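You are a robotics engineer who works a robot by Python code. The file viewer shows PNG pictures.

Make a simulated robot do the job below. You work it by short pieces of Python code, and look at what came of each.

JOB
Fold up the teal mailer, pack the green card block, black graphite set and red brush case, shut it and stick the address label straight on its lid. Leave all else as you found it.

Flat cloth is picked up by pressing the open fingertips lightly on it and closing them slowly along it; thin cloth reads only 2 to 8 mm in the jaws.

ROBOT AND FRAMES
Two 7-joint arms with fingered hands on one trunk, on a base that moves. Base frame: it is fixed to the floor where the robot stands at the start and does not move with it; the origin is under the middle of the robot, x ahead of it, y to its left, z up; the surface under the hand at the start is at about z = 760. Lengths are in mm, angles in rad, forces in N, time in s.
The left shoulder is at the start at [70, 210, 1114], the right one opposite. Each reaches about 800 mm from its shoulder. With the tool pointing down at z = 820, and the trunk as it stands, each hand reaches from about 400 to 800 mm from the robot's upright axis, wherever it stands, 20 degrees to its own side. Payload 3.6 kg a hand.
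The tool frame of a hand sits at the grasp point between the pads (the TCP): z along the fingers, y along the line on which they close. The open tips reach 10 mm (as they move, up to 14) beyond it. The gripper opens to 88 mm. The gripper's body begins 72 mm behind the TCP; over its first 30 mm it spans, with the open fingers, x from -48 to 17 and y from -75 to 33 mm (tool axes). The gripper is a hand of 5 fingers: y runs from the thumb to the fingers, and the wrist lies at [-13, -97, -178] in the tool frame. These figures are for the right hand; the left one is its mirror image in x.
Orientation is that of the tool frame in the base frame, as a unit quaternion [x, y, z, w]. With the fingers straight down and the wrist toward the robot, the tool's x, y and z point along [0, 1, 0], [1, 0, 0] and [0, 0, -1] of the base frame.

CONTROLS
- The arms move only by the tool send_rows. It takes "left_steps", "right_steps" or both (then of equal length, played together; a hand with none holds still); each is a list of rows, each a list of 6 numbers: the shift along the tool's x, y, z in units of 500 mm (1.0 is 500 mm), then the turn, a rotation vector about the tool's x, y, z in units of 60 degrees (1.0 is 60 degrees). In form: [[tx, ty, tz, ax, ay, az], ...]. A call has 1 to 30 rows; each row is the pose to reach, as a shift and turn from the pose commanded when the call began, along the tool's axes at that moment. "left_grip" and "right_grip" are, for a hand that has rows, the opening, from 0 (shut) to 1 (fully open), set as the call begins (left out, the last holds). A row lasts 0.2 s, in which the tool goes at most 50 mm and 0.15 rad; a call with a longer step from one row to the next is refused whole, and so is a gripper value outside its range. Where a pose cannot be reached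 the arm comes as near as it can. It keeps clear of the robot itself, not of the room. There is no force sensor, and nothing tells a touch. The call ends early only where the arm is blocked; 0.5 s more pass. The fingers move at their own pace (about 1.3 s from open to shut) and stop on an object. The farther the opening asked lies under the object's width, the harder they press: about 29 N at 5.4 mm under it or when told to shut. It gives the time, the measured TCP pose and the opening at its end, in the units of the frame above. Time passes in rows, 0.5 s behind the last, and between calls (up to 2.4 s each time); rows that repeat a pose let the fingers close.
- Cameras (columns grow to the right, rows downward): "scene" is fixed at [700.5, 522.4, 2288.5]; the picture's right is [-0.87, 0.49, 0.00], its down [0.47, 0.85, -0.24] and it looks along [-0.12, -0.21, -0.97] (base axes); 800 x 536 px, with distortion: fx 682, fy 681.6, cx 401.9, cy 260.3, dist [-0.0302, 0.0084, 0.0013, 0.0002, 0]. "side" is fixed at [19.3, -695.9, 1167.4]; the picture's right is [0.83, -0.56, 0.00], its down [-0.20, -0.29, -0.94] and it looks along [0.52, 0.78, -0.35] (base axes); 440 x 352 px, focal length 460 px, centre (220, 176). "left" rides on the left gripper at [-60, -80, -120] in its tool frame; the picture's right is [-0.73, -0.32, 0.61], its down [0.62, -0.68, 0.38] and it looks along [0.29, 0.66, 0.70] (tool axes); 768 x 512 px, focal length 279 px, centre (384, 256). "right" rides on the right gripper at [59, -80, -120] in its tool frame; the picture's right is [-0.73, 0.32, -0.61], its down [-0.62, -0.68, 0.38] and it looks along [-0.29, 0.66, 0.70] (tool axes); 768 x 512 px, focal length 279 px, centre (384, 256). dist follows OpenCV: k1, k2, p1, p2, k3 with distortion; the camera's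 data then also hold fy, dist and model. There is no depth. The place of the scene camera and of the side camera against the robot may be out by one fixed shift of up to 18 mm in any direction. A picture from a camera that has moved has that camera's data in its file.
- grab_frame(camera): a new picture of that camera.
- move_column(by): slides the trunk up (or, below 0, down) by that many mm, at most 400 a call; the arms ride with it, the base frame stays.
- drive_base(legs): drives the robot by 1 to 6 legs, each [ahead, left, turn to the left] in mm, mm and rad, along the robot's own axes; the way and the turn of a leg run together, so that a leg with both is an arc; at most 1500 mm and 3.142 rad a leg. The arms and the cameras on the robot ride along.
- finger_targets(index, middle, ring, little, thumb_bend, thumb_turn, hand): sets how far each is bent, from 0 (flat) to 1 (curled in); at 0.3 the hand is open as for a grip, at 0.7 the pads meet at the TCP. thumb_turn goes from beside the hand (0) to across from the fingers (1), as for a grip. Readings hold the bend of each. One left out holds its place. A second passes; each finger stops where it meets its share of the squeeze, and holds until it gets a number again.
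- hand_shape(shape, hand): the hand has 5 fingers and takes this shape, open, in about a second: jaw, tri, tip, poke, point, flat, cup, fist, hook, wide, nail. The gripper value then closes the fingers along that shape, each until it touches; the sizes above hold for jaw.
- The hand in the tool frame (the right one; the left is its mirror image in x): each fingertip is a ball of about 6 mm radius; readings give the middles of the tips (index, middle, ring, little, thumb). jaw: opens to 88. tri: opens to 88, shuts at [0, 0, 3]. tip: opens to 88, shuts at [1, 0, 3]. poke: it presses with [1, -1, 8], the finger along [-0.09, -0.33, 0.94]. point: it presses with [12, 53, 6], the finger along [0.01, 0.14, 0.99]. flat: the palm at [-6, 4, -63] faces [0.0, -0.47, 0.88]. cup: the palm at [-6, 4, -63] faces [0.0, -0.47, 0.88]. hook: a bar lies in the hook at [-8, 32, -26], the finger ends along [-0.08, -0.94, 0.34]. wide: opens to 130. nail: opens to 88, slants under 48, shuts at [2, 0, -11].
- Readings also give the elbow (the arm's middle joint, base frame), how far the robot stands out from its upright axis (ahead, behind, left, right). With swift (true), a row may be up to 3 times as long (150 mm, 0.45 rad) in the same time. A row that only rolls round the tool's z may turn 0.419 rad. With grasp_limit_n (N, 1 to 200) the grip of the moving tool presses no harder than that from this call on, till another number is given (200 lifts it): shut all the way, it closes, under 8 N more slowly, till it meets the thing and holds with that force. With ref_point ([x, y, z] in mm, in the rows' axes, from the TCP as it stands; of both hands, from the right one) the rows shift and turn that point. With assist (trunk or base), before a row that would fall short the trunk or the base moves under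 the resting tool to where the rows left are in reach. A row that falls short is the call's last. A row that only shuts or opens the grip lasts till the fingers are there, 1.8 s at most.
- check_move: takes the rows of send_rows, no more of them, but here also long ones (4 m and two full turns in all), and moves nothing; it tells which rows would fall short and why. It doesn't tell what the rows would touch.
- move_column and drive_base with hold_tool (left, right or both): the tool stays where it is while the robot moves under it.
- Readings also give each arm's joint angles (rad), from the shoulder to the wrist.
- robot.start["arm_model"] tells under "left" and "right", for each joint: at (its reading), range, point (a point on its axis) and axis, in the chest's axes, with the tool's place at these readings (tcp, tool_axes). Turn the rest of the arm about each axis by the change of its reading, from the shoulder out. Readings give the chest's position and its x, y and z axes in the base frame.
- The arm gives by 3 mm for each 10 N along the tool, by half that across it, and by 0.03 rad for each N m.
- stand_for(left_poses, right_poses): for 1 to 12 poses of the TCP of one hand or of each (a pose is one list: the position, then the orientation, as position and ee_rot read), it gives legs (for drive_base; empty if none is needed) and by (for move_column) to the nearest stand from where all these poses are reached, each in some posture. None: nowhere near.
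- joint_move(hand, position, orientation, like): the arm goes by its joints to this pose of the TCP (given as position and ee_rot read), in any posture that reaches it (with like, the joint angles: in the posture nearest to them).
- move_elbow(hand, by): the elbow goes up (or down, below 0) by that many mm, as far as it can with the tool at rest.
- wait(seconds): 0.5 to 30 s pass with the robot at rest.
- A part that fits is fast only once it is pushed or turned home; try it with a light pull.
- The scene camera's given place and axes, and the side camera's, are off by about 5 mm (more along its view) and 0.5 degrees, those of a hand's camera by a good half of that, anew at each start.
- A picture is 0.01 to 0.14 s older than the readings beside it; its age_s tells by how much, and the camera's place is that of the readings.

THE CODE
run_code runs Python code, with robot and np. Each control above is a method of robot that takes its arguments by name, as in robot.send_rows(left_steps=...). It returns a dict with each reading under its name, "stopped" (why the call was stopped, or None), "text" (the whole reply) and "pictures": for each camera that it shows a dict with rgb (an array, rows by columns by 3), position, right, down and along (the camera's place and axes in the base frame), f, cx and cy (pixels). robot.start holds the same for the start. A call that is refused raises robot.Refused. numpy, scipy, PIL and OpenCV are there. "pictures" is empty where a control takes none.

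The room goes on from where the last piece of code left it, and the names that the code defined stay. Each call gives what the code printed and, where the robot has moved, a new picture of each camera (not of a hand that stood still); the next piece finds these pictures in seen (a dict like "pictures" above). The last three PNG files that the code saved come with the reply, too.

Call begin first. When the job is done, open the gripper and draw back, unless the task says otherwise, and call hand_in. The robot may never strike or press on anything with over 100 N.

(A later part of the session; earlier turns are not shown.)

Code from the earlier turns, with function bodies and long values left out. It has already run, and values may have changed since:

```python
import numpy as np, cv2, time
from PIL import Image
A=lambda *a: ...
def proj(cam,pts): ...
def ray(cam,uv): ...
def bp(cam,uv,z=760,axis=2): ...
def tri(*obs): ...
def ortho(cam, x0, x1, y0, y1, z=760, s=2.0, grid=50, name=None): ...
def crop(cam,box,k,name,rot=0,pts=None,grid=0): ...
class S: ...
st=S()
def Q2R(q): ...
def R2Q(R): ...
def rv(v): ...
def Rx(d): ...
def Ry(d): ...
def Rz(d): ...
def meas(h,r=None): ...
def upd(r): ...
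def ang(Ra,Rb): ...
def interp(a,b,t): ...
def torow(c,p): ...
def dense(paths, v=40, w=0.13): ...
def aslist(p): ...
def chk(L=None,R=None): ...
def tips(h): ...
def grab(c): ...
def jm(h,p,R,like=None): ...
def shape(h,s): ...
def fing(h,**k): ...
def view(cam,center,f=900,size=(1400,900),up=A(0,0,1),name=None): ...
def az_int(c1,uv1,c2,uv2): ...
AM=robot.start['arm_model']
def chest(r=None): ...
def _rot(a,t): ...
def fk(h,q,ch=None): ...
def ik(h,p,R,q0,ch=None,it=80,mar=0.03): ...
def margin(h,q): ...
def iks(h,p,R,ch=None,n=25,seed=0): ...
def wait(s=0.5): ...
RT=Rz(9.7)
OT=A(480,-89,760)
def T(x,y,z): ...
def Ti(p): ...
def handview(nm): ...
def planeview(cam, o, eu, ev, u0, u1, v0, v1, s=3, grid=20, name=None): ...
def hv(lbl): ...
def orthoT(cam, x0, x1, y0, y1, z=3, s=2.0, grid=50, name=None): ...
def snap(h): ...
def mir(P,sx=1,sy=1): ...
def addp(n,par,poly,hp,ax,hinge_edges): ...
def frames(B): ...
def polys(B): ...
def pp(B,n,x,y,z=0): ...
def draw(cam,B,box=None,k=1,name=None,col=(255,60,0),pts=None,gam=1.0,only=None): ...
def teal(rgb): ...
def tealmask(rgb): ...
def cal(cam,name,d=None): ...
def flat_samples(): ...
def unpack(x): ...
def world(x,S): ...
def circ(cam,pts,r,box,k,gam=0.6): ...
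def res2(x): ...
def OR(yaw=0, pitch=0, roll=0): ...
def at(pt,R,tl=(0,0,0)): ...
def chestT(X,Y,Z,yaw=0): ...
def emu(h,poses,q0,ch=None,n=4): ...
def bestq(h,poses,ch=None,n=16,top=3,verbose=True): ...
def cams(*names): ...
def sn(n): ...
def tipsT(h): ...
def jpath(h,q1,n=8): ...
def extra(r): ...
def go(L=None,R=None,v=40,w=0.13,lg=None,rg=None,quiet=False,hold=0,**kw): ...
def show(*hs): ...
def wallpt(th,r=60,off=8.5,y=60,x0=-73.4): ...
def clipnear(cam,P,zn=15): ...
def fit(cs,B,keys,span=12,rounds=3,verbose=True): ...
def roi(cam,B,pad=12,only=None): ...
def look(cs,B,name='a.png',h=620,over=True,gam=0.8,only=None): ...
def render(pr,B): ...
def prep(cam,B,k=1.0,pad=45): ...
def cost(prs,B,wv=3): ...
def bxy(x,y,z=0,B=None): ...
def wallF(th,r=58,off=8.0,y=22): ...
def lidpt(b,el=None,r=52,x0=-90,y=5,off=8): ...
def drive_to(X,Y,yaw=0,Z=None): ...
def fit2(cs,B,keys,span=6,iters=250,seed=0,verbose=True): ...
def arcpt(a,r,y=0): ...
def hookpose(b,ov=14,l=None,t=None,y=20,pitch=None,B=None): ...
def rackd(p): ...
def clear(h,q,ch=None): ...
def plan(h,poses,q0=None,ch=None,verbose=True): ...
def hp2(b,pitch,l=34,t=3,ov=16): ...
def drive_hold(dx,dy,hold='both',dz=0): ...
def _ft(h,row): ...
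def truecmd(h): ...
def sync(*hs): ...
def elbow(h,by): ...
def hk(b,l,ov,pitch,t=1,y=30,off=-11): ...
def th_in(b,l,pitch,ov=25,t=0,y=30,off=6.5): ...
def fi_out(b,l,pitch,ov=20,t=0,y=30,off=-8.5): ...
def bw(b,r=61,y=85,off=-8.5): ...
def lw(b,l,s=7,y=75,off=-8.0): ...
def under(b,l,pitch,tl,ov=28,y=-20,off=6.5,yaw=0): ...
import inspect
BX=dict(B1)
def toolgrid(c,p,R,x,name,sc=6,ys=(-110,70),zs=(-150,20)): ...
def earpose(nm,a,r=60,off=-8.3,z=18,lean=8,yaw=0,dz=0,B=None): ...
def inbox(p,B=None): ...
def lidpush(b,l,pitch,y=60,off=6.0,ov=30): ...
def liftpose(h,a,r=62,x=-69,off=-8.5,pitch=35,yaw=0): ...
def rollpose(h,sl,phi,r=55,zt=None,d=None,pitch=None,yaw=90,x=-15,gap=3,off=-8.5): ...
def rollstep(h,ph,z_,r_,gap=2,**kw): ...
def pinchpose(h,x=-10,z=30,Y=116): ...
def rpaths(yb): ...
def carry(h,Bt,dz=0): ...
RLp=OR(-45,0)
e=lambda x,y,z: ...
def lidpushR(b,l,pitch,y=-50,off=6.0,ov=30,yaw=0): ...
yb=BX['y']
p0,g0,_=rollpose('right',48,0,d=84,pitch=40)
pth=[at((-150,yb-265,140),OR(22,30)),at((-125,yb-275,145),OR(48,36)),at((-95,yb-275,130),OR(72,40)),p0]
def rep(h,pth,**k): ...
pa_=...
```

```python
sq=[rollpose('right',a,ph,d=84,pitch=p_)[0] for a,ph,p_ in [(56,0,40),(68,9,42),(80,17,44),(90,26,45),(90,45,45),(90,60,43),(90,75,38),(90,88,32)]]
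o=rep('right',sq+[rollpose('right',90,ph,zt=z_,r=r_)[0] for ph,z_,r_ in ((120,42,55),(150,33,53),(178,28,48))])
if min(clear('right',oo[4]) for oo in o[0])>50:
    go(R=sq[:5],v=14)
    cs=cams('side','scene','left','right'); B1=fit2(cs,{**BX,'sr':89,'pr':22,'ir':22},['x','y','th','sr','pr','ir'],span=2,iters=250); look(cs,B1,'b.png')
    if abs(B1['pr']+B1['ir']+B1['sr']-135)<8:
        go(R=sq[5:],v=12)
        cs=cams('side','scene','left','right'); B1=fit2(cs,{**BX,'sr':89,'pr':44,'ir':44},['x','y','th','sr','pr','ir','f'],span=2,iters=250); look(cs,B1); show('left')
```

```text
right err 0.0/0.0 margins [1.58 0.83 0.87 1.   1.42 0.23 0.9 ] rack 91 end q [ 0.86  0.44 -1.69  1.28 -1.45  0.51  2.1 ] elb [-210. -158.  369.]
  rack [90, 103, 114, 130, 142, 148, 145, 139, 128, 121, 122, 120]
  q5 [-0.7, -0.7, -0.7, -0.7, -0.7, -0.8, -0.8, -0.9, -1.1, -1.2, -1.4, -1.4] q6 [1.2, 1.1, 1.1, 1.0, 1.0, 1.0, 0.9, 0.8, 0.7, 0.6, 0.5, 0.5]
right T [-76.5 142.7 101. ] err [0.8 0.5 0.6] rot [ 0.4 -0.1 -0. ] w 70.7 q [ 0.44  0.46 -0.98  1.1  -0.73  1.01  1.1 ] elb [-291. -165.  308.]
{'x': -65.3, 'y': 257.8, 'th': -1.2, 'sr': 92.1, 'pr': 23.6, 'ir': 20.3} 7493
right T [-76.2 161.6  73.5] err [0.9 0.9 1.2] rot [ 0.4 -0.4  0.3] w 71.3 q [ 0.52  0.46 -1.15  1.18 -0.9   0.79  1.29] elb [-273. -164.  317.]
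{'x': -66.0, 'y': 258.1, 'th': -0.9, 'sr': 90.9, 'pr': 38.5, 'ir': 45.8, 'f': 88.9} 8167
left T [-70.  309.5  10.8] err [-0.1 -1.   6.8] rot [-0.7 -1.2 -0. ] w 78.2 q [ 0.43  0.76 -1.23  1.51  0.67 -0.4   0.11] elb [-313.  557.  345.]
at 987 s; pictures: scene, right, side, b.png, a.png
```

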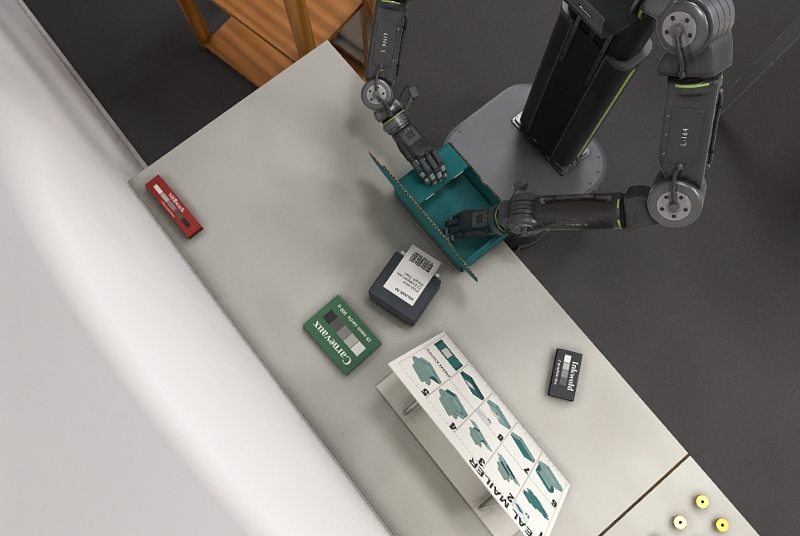

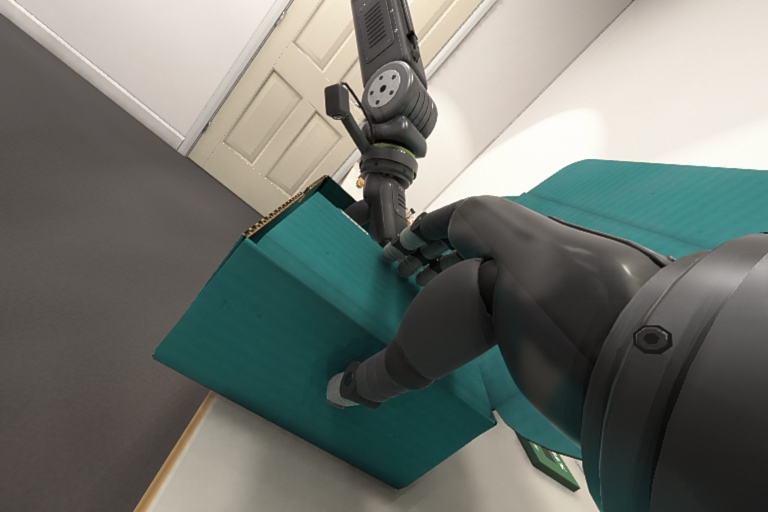

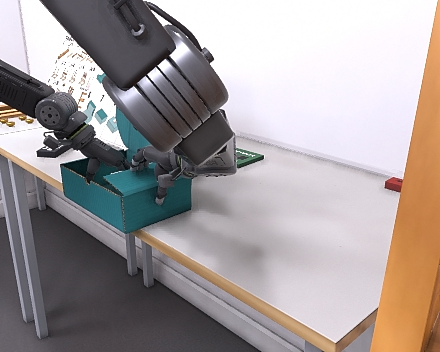

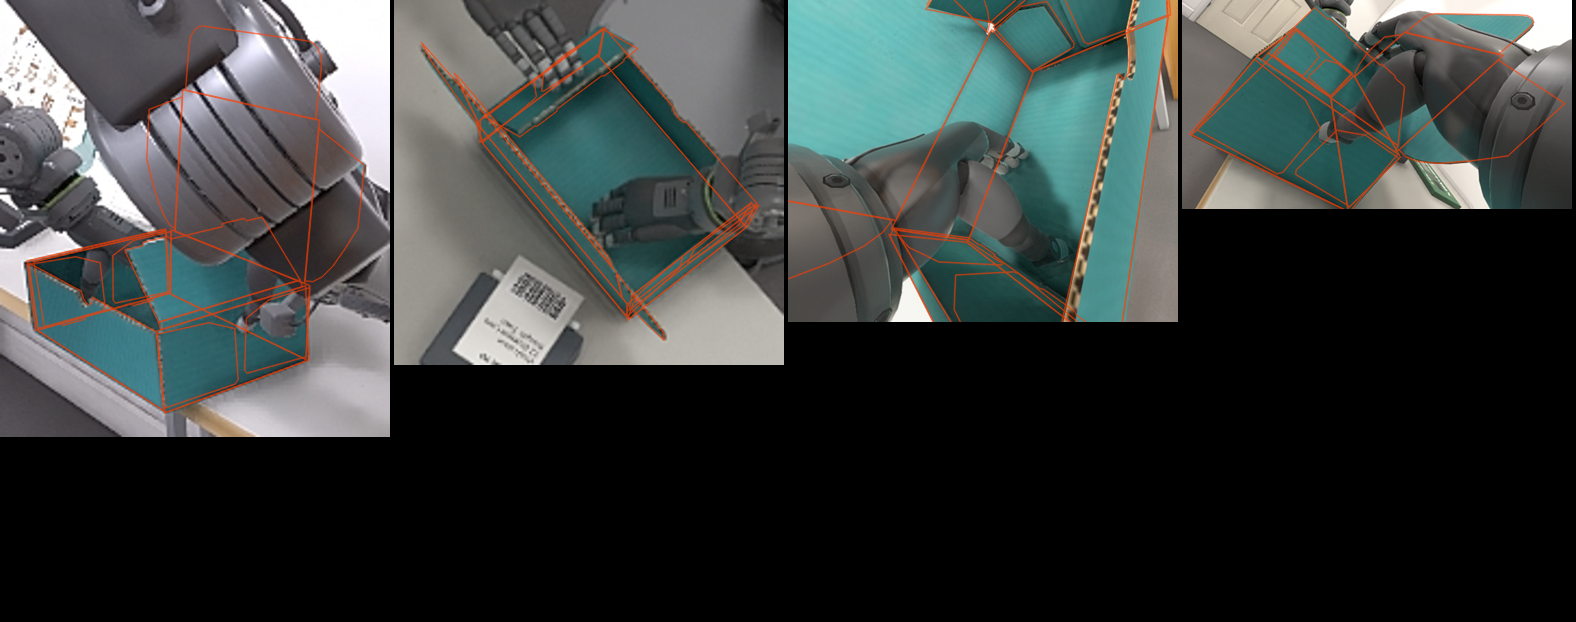

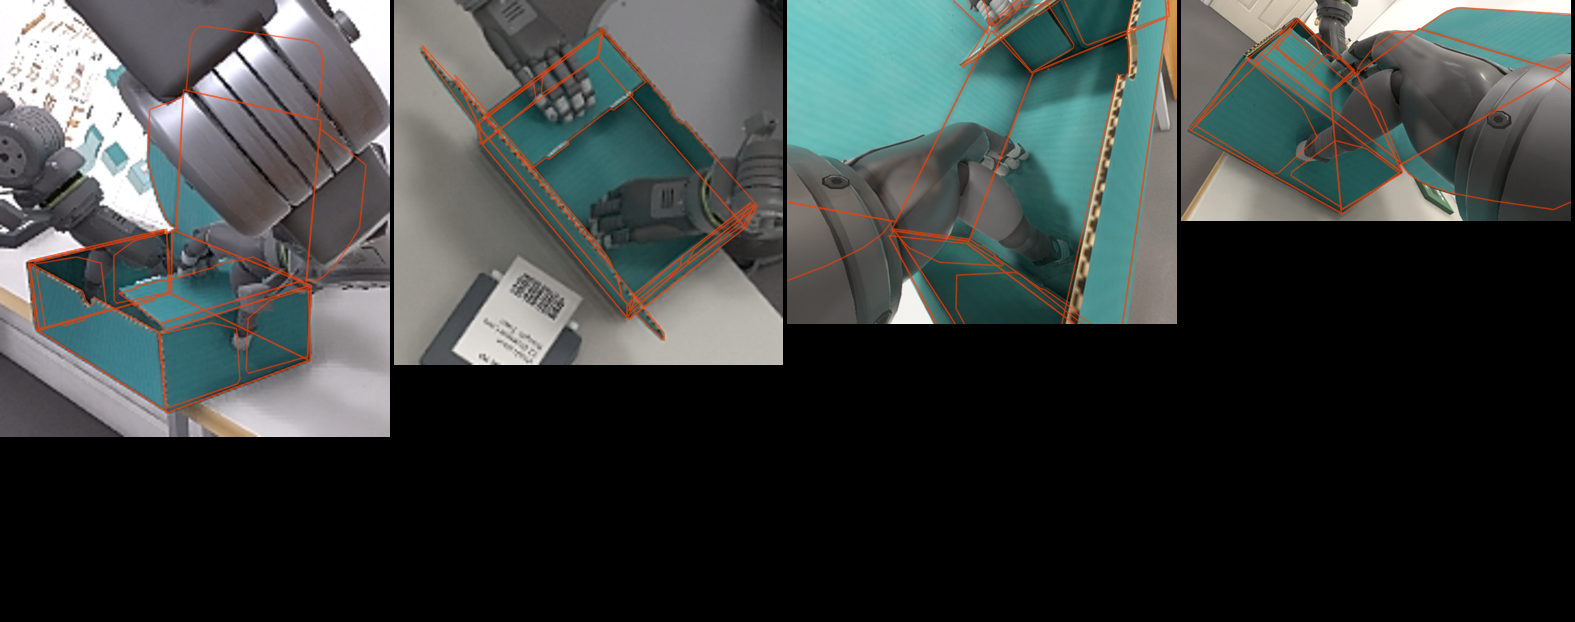

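```python
for ph,z_,r_ in ((104,45,55),(120,42,55),(135,38,55),(150,33,54)): rollstep('right',ph,z_,r_,grasp_limit_n=8)
rollstep('right',165,28,53,gap=1)
cs=cams('side','scene','left','right'); B1=fit2(cs,{**BX,'sr':90,'pr':80,'ir':82},['x','y','th'],span=2,iters=150); look(cs,B1); show('left','right')
```

```text
104 (np.float64(77.4), np.float64(23.3)) w 64.6 [[-14.5, -62.0, 77.1], [-9.0, -127.7, 48.2]]
120 (np.float64(70.3), np.float64(14.7)) w 53.7 [[-14.2, -66.0, 60.6], [-9.4, -128.1, 44.4]]
135 (np.float64(62.0), np.float64(7.7)) w 44.9 [[-13.7, -72.6, 47.6], [-8.5, -128.7, 40.2]]
150 (np.float64(51.2), np.float64(3.2)) w 35.8 [[-14.8, -82.3, 35.6], [-9.9, -127.5, 32.9]]
165 (np.float64(37.9), np.float64(0.8)) w 28.7 [[-13.1, -92.2, 29.3], [-8.1, -128.1, 31.7]]
{'x': -66.4, 'y': 258.7, 'th': -0.7} 6327
left T [-69.9 309.8  10.8] err [ 0.1 -0.7  6.8] rot [-0.7 -1.3 -0.2] w 77.8 q [ 0.43  0.76 -1.23  1.52  0.68 -0.4   0.11] elb [-313.  557.  345.]
right T [-75.5 146.8  32.8] err [ 1.7 -1.4  1.5] rot [-0.1  0.1  0. ] w 28.7 q [ 0.85  0.42 -1.66  1.29 -1.55  0.55  2.19] elb [-209. -155.  365.]
at 995 s; pictures: scene, right, side, a.png
```

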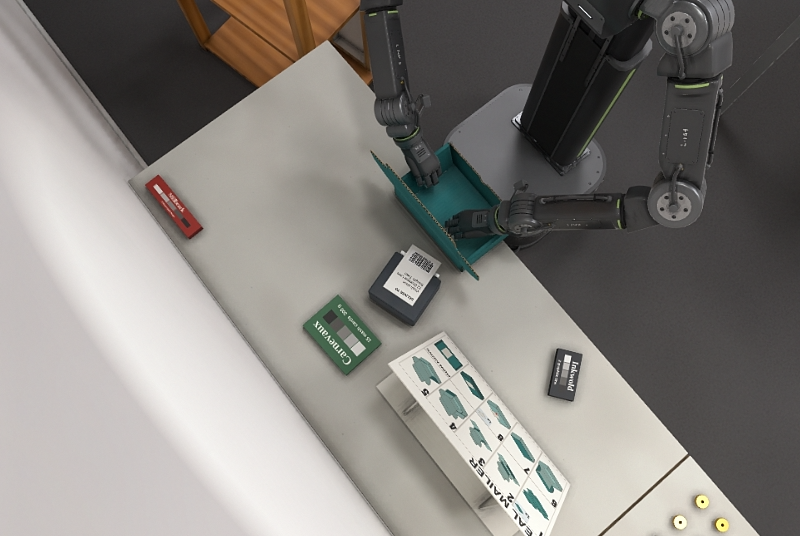

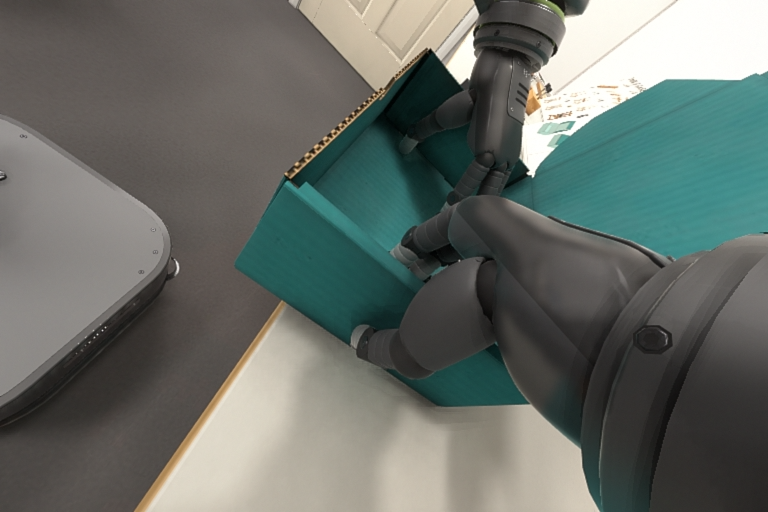

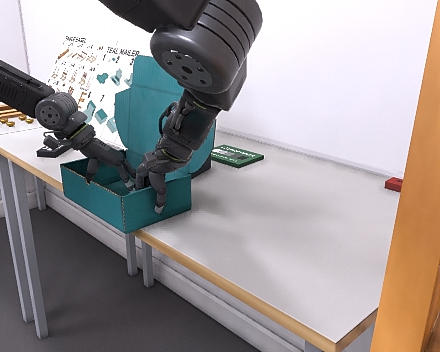

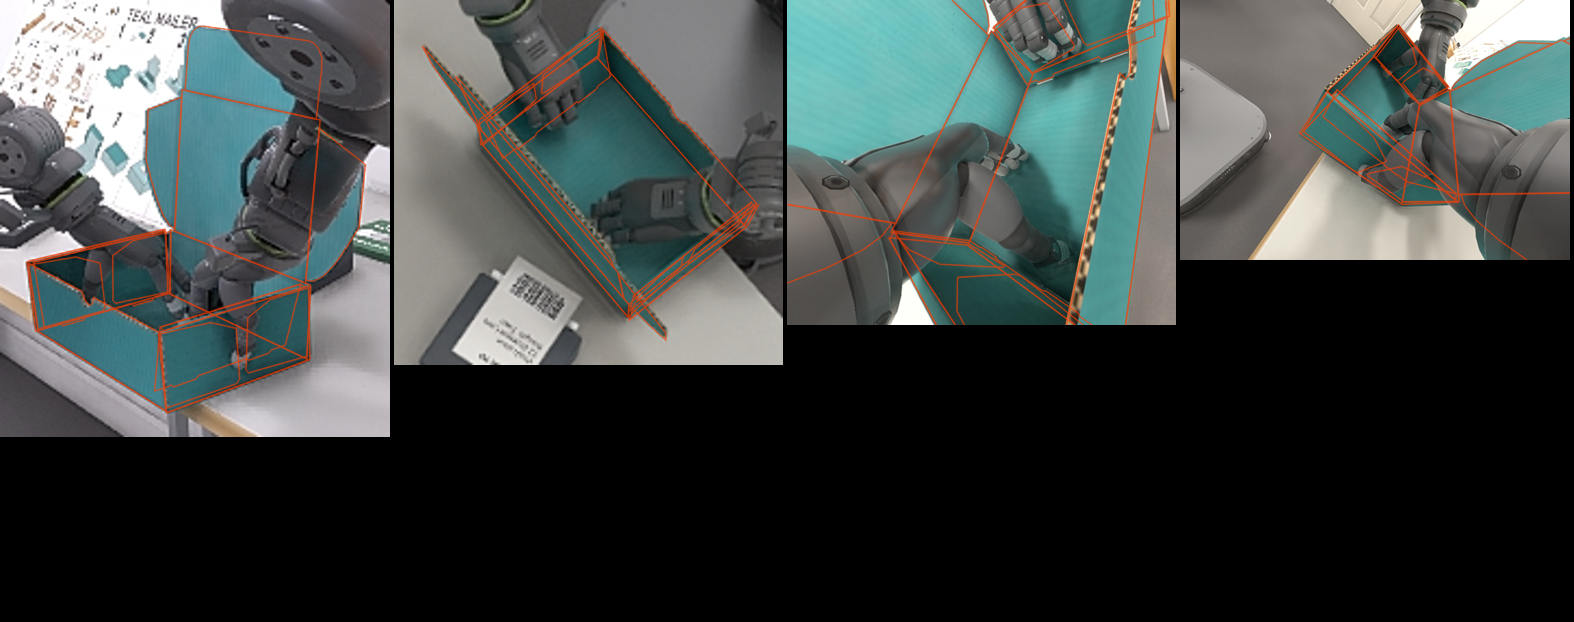

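```python
go(R=[pinchpose('right')],v=6,rg=0.0,hold=4,grasp_limit_n=12,quiet=True)
go(R=[pinchpose('right')],v=6,rg=0.0,hold=7,grasp_limit_n=200)
print([np.round(inbox(t_),1).tolist() for t_ in tips('right')])
def zoom(c,box,k=4,name='a.png',g=0.7):
    im=cv2.resize(c['rgb'][box[1]:box[3],box[0]:box[2]],None,fx=k,fy=k,interpolation=cv2.INTER_CUBIC); im=(255*(im/255.)**g).astype(np.uint8)
    if name: Image.fromarray(im).save(name)
    return im
cs=cams('side','scene','left','right'); zoom(cs[2],(320,0,600,160));
```

```text
right T [-75.  141.1  31. ] err [ 2.1 -1.6  1. ] rot [ 0.   0.  -0.1] w 9.4 q [ 0.85  0.43 -1.66  1.29 -1.56  0.55  2.2 ] elb [-209. -156.  367.]
[[-11.9, -109.8, 29.2], [1.8, -108.1, 30.3], [15.4, -108.0, 32.8], [28.0, -107.2, 42.4], [-7.4, -124.9, 30.7]]
at 1000 s; pictures: scene, right, side, a.png
```

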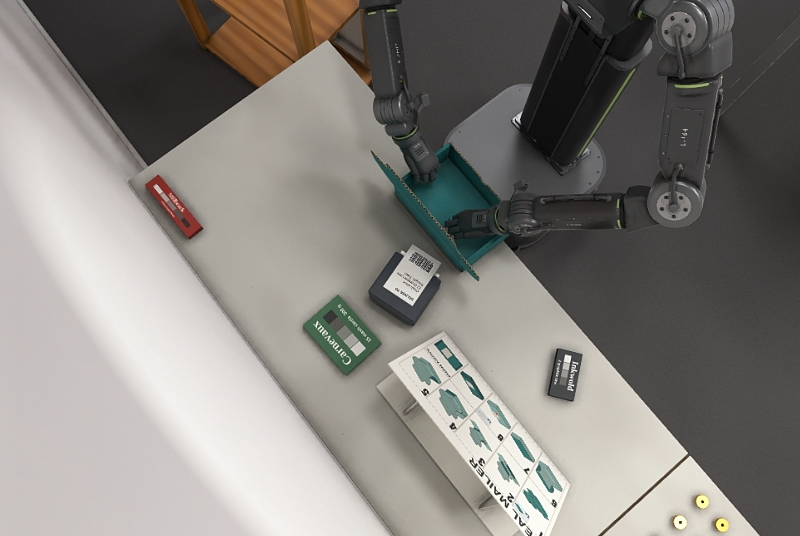

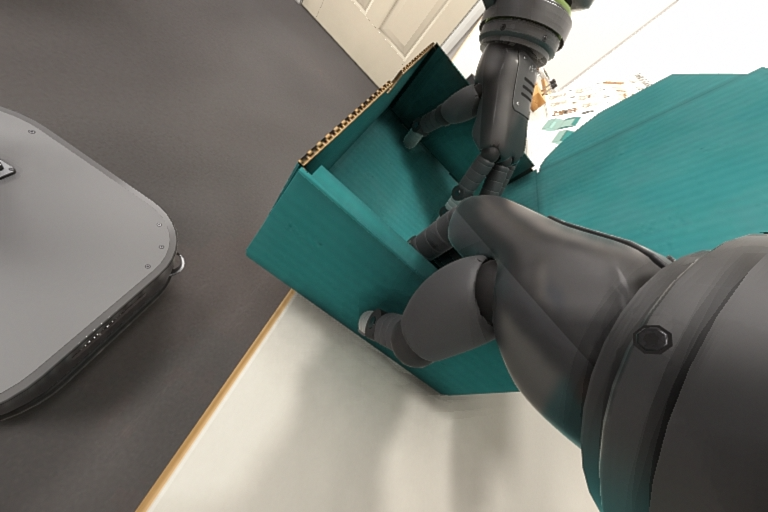

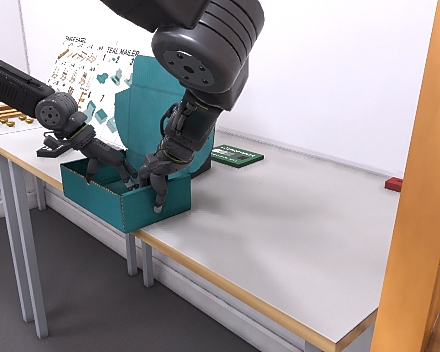

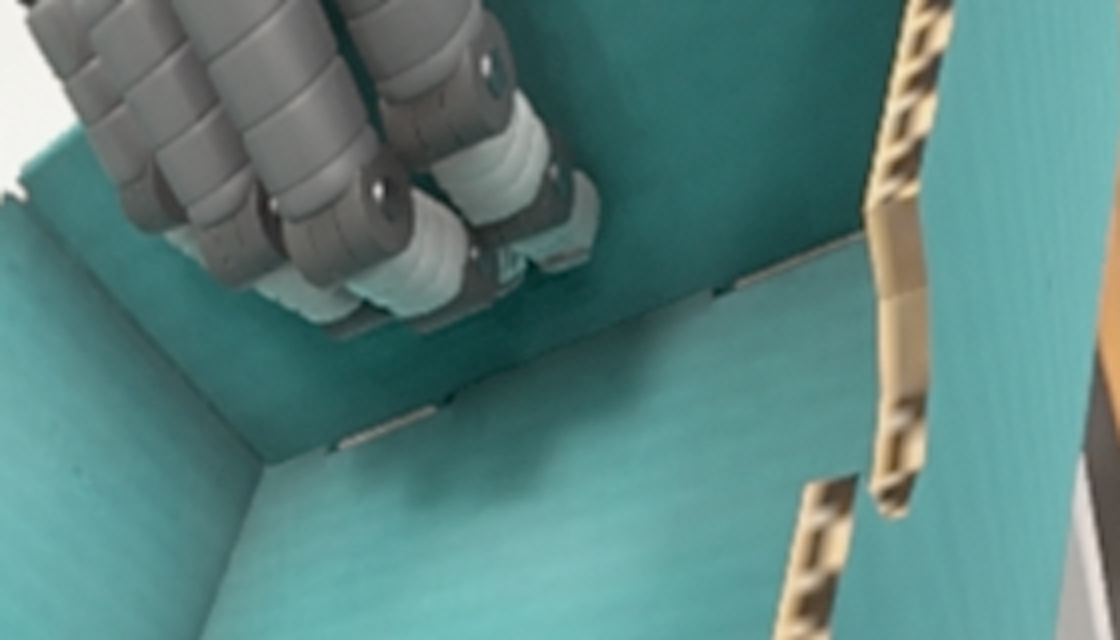

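```python
go(R=[pinchpose('right')],rg=0.35,hold=3,quiet=True)
go(R=[pinchpose('right',z=112)],v=20)
cs=cams('side','scene','left','right'); zoom(cs[2],(320,0,600,160),name='b.png')
B1=fit2(cs,{**BX,'sr':90,'pr':90,'ir':90,'efr':90,'ebr':90},['x','y','th','sr','f','b','l'],span=2,iters=300); look(cs,B1)
```

```text
right T [-76.6 140.9 111.4] err [ 0.6 -1.8 -0.6] rot [ 0.2 -0.2 -0.2] w 30.8 q [ 1.01  0.55 -1.7   1.59 -1.69  0.62  2.49] elb [-193. -191.  411.]
{'x': -65.8, 'y': 259.2, 'th': -0.9, 'sr': 89.1, 'f': 89.6, 'b': 85.5, 'l': -2.1} 5821
at 1007 s; pictures: scene, right, side, b.png, a.png
```

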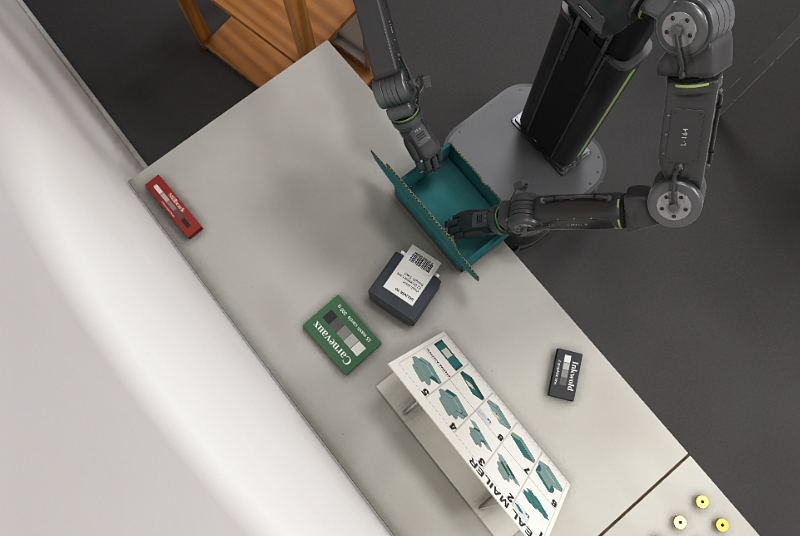

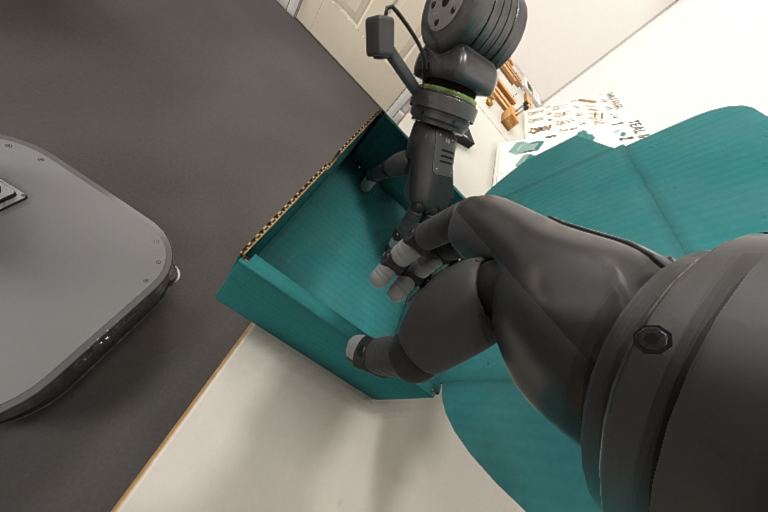

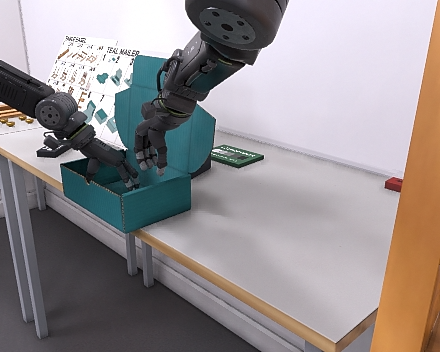

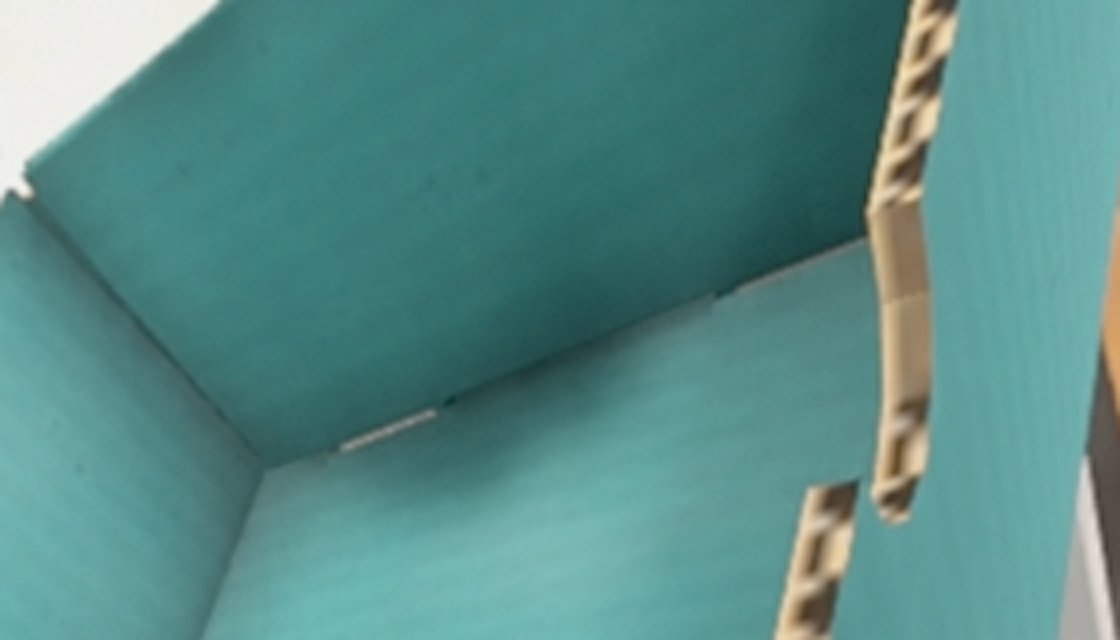

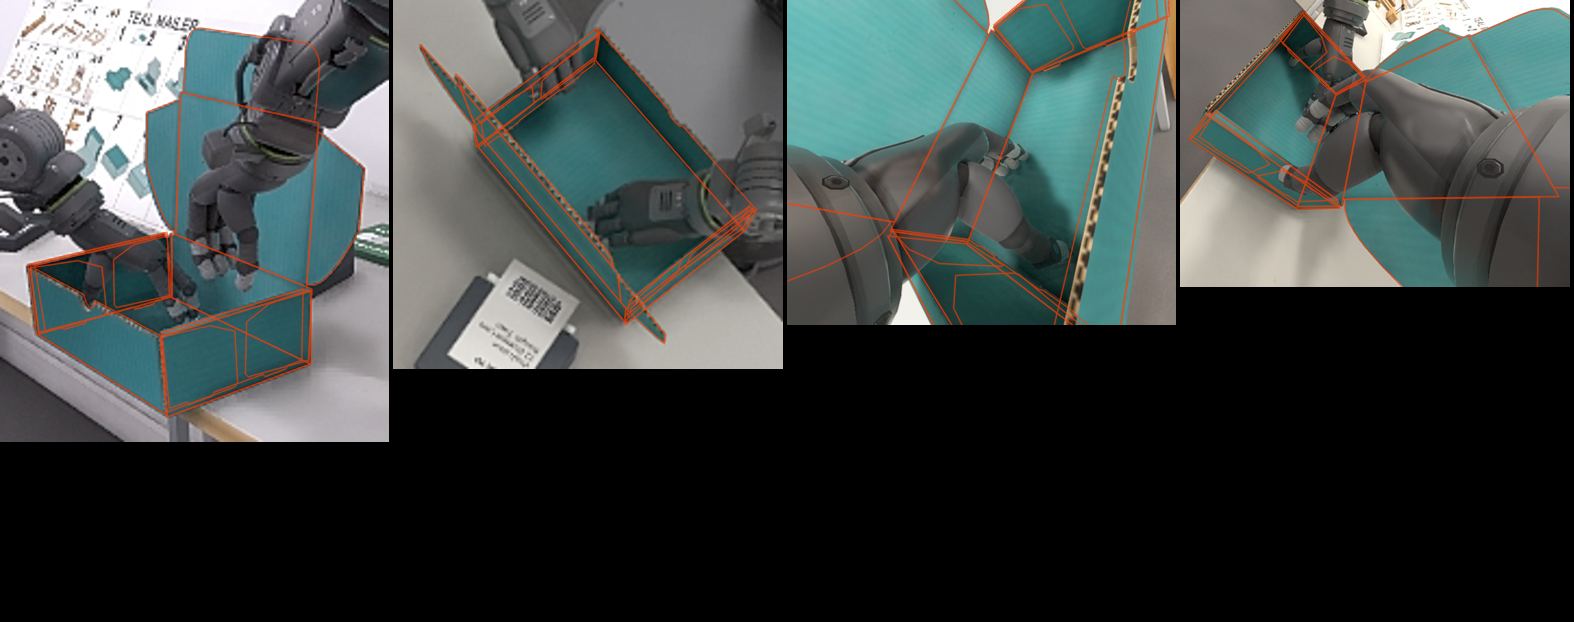

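```python
BX.update({'x':-65.8,'y':259,'th':-0.9,'sr':90,'pr':90,'ir':90,'efr':90,'ebr':90,'efl':90,'ebl':90,'f':89.5,'b':85.5,'l':-2.1})
print({k_:v_ for k_,v_ in st.last.items() if 'stand' in k_ or 'chest' in k_})
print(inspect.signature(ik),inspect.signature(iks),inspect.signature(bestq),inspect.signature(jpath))
for j in AM['right']['joints'] if 'joints' in AM['right'] else []: print(j)
p1=at((-130,110,170),OR(85,0)); o=rep('right',[p1]); q1=o[0][-1][4]
p2=at((-130,40,200),OR(0,10))
r_=ik('right',p2[0],p2[1],np.array([0,.5,-.7,2.1,0,-1.1,.7])); print(r_)
```

```text
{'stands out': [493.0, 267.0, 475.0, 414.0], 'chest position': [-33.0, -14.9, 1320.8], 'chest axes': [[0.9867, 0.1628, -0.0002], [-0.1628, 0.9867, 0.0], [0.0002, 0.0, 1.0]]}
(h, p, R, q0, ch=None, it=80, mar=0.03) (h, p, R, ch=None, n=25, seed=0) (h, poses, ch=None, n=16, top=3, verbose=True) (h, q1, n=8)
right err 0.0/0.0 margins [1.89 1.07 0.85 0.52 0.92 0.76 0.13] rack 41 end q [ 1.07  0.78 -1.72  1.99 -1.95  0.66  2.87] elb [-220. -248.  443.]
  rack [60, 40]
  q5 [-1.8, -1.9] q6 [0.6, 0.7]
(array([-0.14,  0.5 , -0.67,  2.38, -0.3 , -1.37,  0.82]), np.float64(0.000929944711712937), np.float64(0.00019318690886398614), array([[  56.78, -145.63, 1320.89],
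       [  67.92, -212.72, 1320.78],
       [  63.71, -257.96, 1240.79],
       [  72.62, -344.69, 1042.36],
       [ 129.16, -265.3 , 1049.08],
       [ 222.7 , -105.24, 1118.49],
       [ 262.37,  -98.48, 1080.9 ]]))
at 1007 s; pictures: none, as the robot has not moved
```

```python
def jrep(h,q0,q1,n=10):
    for t in np.linspace(0,1,n+1):
        q=np.array(q0)*(1-t)+np.array(q1)*t; p,R,Ps,_=fk(h,q)
        print('  ',np.round(Ti(p)),'elb',np.round(Ti(Ps[3])),'cam',np.round(Ti(p+R@A(59 if h=='right' else -59,-80,-120))),'z',np.round(RT.T@R[:,2],1),'rack',round(clear(h,q)) if h=='right' else '')
q0=st.last['right_joint angles']
p2=at((-100,30,190),OR(0,15)); q1=ik('right',p2[0],p2[1],np.array([0,.5,-.7,2.1,0,-1.1,.7]))[0]; print(q1); jrep('right',q0,q1)
for nm_,pa_ in {'a':[at((-76,141,130),OR(85,25)),at((-90,110,150),OR(60,25)),at((-100,60,170),OR(25,15)),p2],
                'b':[at((-76,160,125),OR(60,0)),at((-80,170,140),OR(10,0)),p2]}.items():
    print(nm_); rep('right',pa_)
```

```text
[-0.14  0.51 -0.63  2.29 -0.34 -1.21  0.85]
   [-77. 141. 111.] elb [-196. -190.  411.] cam [-138.   62.  231.] z [ 0.  0. -1.] rack 86
   [-97. 204. 145.] elb [-212. -188.  387.] cam [-162.   95.  235.] z [ 0.   0.3 -1. ] rack 93
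   [-101.  247.  189.] elb [-231. -187.  365.] cam [-179.  124.  245.] z [ 0.1  0.5 -0.8] rack 101
   [-91. 266. 233.] elb [-252. -186.  346.] cam [-188.  147.  259.] z [ 0.2  0.7 -0.7] rack 110
   [-72. 263. 267.] elb [-275. -185.  328.] cam [-191.  162.  276.] z [ 0.4  0.7 -0.6] rack 119
   [-50. 240. 287.] elb [-300. -185.  313.] cam [-188.  168.  290.] z [ 0.5  0.7 -0.6] rack 129
   [-32. 204. 289.] elb [-327. -185.  301.] cam [-183.  164.  300.] z [ 0.6  0.5 -0.6] rack 139
   [-26. 160. 275.] elb [-354. -185.  292.] cam [-179.  152.  303.] z [ 0.6  0.4 -0.7] rack 149
   [-34. 113. 250.] elb [-383. -185.  286.] cam [-180.  134.  300.] z [ 0.6  0.2 -0.8] rack 159
   [-59.  69. 219.] elb [-413. -186.  283.] cam [-190.  112.  293.] z [ 0.5  0.1 -0.9] rack 170
   [-100.   30.  190.] elb [-443. -186.  284.] cam [-208.   89.  285.] z [ 0.3 -0.  -1. ] rack 181
a
right err 0.0/0.0 margins [1.68 1.04 0.3  0.22 1.46 0.   0.86] rack 30 end q [ 0.56  0.85 -1.43  2.29 -0.24 -1.41  1.51] elb [-305. -265.  374.]
  rack [74, 79, 54, 33, 30, 29, 29, 30, 33, 56]
  q5 [-1.4, -1.1, -1.2, -1.0, -0.7, -0.5, -0.4, -0.3, -0.2, -0.2] q6 [0.5, 0.5, 0.2, -0.3, -0.5, -0.7, -0.9, -1.0, -1.3, -1.4]
b
right err 51.7/19.4 margins [0.72 0.36 0.86 0.23 0.   0.22 0.  ] rack 83 end q [-0.44 -0.01  0.03  2.29 -2.86  0.94  3.  ] elb [-530.  -50.  270.]
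  rack [83, 104, 159, 218, 257, 275, 295, 298, 267, 248, 235]
  q5 [-1.9, -2.2, -2.5, -2.7, -2.9, -2.9, -2.9, -2.9, -2.9, -2.9, -2.9] q6 [0.6, 0.8, 1.0, 1.2, 1.2, 1.2, 1.2, 1.1, 1.1, 1.0, 0.9]
at 1007 s; pictures: none, as the robot has not moved
```

```python
go(L=[at(bxy(-4,52,25),RLp),at(bxy(-8,52,135),RLp)],v=20,quiet=True)
drive_to(-700,190)
q0=st.last['right_joint angles']
p2=at((-300,40,190),OR(0,15)); q1=ik('right',p2[0],p2[1],np.array([0,.5,-.7,2.1,0,-1.1,.7]))[0]; print(q1); jrep('right',q0,q1,5)
print(Ti(meas('left')[0]))
```

```text
[]
chest [-698.18  188.13  562.  ] -0.18890060082833315
left T [-281.   344.4  135.7] err [ 1.3  2.2 -0.5] rot [ 0.1  0.  -0. ] w 87.7 q [ 0.5   0.96 -1.12  1.97  0.71 -0.72  0.24] elb [-527.  634.  395.]
right T [-283.1  172.3  109. ] err [ 1.5  0.2 -2. ] rot [-0.2  0.1 -0.1] w 30.8 q [ 1.01  0.55 -1.7   1.59 -1.69  0.62  2.49] elb [-400. -161.  410.]
[-0.15  0.56 -0.58  2.29 -0.28 -1.18  0.86]
   [-284.  172.  112.] elb [-399. -160.  412.] cam [-345.   92.  232.] z [ 0.  0. -1.] rack 188
   [-305.  272.  190.] elb [-436. -161.  367.] cam [-382.  150.  247.] z [ 0.1  0.5 -0.8] rack 202
   [-273.  282.  266.] elb [-481. -162.  331.] cam [-392.  183.  278.] z [ 0.4  0.7 -0.6] rack 221
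   [-232.  219.  286.] elb [-533. -165.  306.] cam [-382.  180.  300.] z [ 0.6  0.5 -0.6] rack 250
   [-234.  125.  247.] elb [-589. -169.  294.] cam [-380.  146.  299.] z [ 0.6  0.2 -0.8] rack 287
   [-300.   40.  190.] elb [-648. -174.  293.] cam [-408.   99.  285.] z [ 0.3 -0.  -1. ] rack 329
[-280.99  344.37  135.7 ]
at 1014 s; pictures: scene, right, left, side
```

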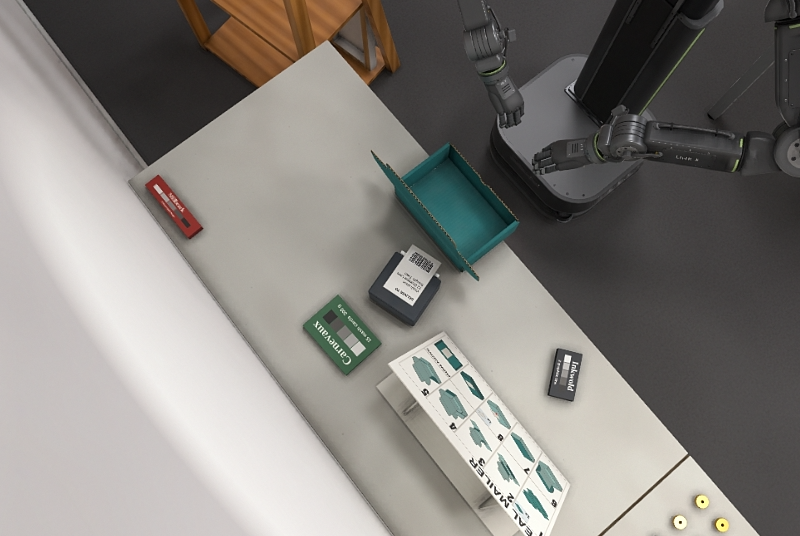

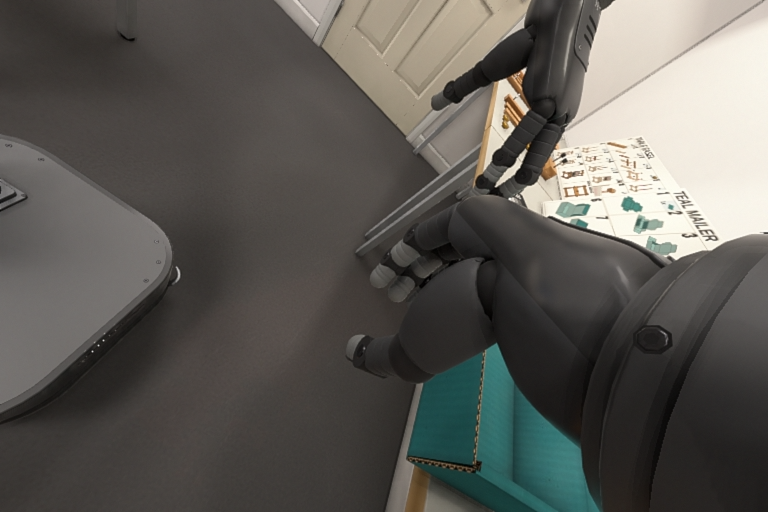

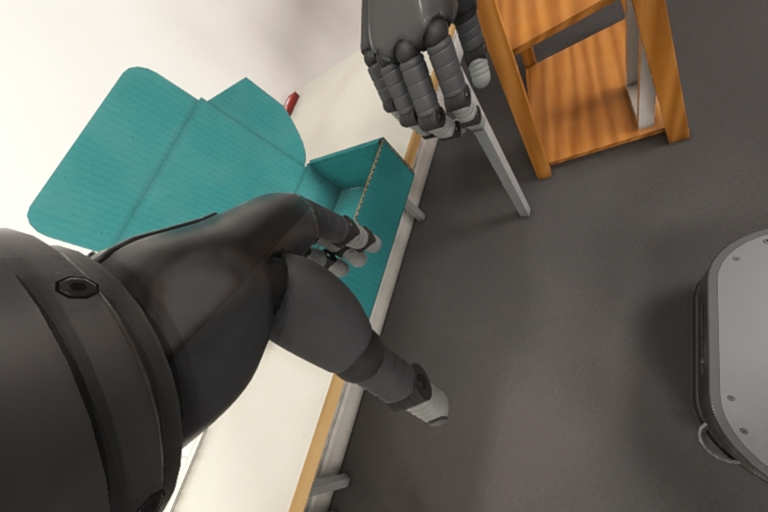

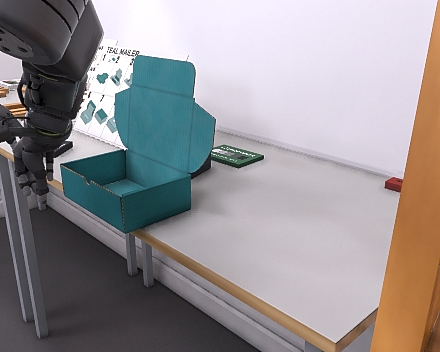

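```python
lp=[at((-270,470,140),OR(-10,0))]; rep('left',lp); go(L=lp,v=35,quiet=True)
jm('right',p2[0],p2[1],like=[float(v) for v in q1]); sync(); show('left','right')
```

```text
left err 0.0/0.0 margins [1.4  1.42 1.51 0.52 2.24 0.66 2.14] rack 999 end q [ 0.24  1.15 -0.86  1.98  0.42 -0.75  0.86] elb [-577.  668.  426.]
  q5 [0.6, 0.5, 0.5, 0.4] q6 [-0.7, -0.7, -0.7, -0.8]
right T [-299.3   41.9  190.2] err [0.7 1.9 0.2] rot [ 0.1  0.1 -0.1] w 30.8 q [-0.16  0.54 -0.56  2.29 -0.28 -1.17  0.83] elb [-650. -169.  291.]
left T [-271.1  468.1  140.8] err [-1.7 -2.   0.7] rot [-0.3  0.1 -0. ] w 87.7 q [ 0.23  1.15 -0.85  1.99  0.43 -0.77  0.86] elb [-580.  669.  421.]
right T [-299.3   41.9  190.2] err [0.8 1.9 0. ] rot [ 0.1  0.1 -0.1] w 30.8 q [-0.16  0.54 -0.56  2.29 -0.28 -1.17  0.83] elb [-650. -169.  291.]
at 1018 s; pictures: scene, right, left, side
```

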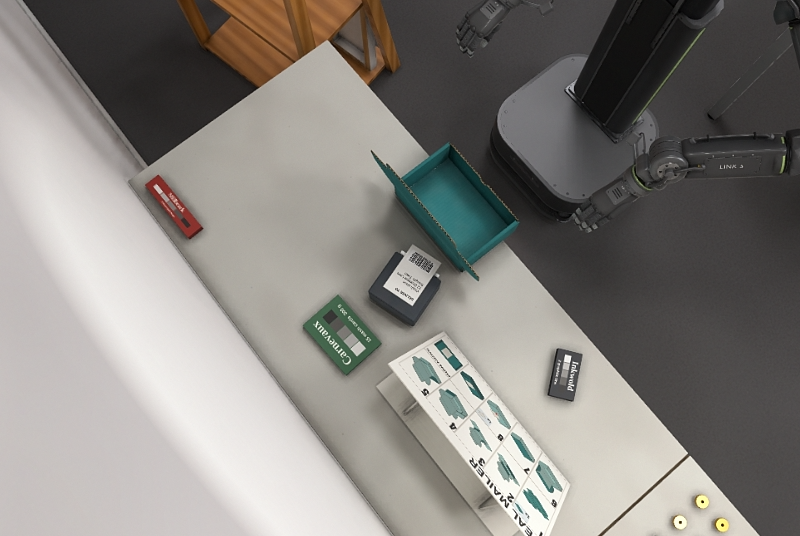

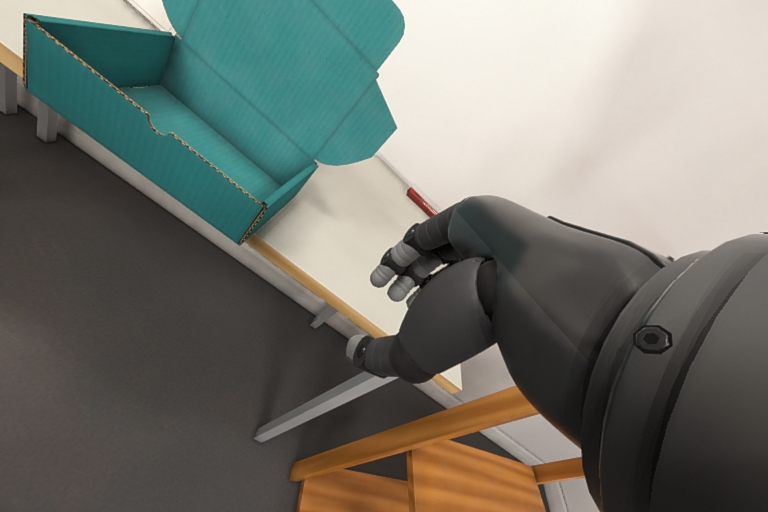

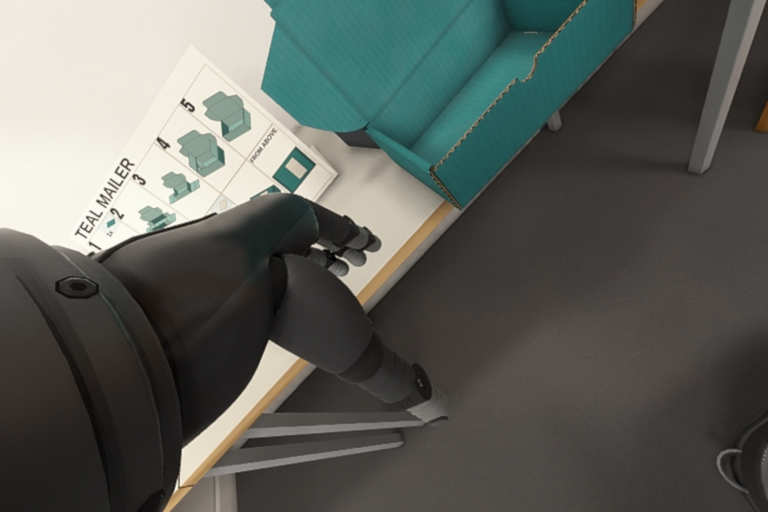

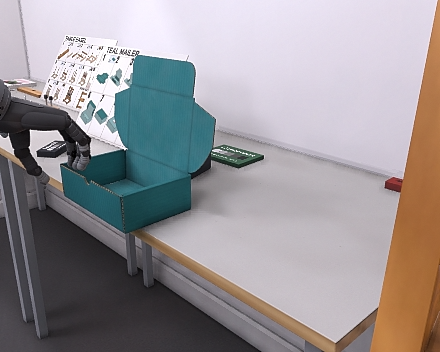

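```python
cs=cams('side','scene')
sc_=cs[1]
def topview(c,x0,x1,y0,y1,z,s=3,grid=20,g=0.8):
    # picture: up = +X, left = +Y
    X,Y=np.meshgrid(np.arange(x1,x0,-1/s),np.arange(y1,y0,-1/s),indexing='ij')
    Pw=OT+np.stack([X,Y,np.full_like(X,z)],-1)@RT.T
    uv=proj(c,Pw.reshape(-1,3)).reshape(*X.shape,2).astype(np.float32)
    im=cv2.remap(c['rgb'],uv[...,0],uv[...,1],cv2.INTER_CUBIC); im=(255*(im/255.)**g).astype(np.uint8).copy()
    for x in range(int(np.ceil(x0/grid))*grid,int(x1),grid):
        for y in range(int(np.ceil(y0/grid))*grid,int(y1),grid): cv2.circle(im,(int((y1-y)*s),int((x1-x)*s)),1,(255,0,255),-1)
        cv2.putText(im,str(x),(0,int((x1-x)*s)+4),0,0.38,(255,0,0),1)
    for y in range(int(np.ceil(y0/grid))*grid,int(y1),grid*2): cv2.putText(im,str(y),(int((y1-y)*s)-12,10),0,0.38,(0,0,255),1)
    return im
print(T(0,0,0),OT)
Image.fromarray(np.hstack([topview(sc_,220,420,210,430,12),topview(sc_,300,500,-280,-60,20)])).save('a.png')
Image.fromarray(np.hstack([topview(sc_,-130,70,600,820,20),topview(sc_,30,230,220,440,80)])).save('b.png')
```

```text
[480. -89. 760.] [480. -89. 760.]
at 1018 s; pictures: a.png, b.png
```

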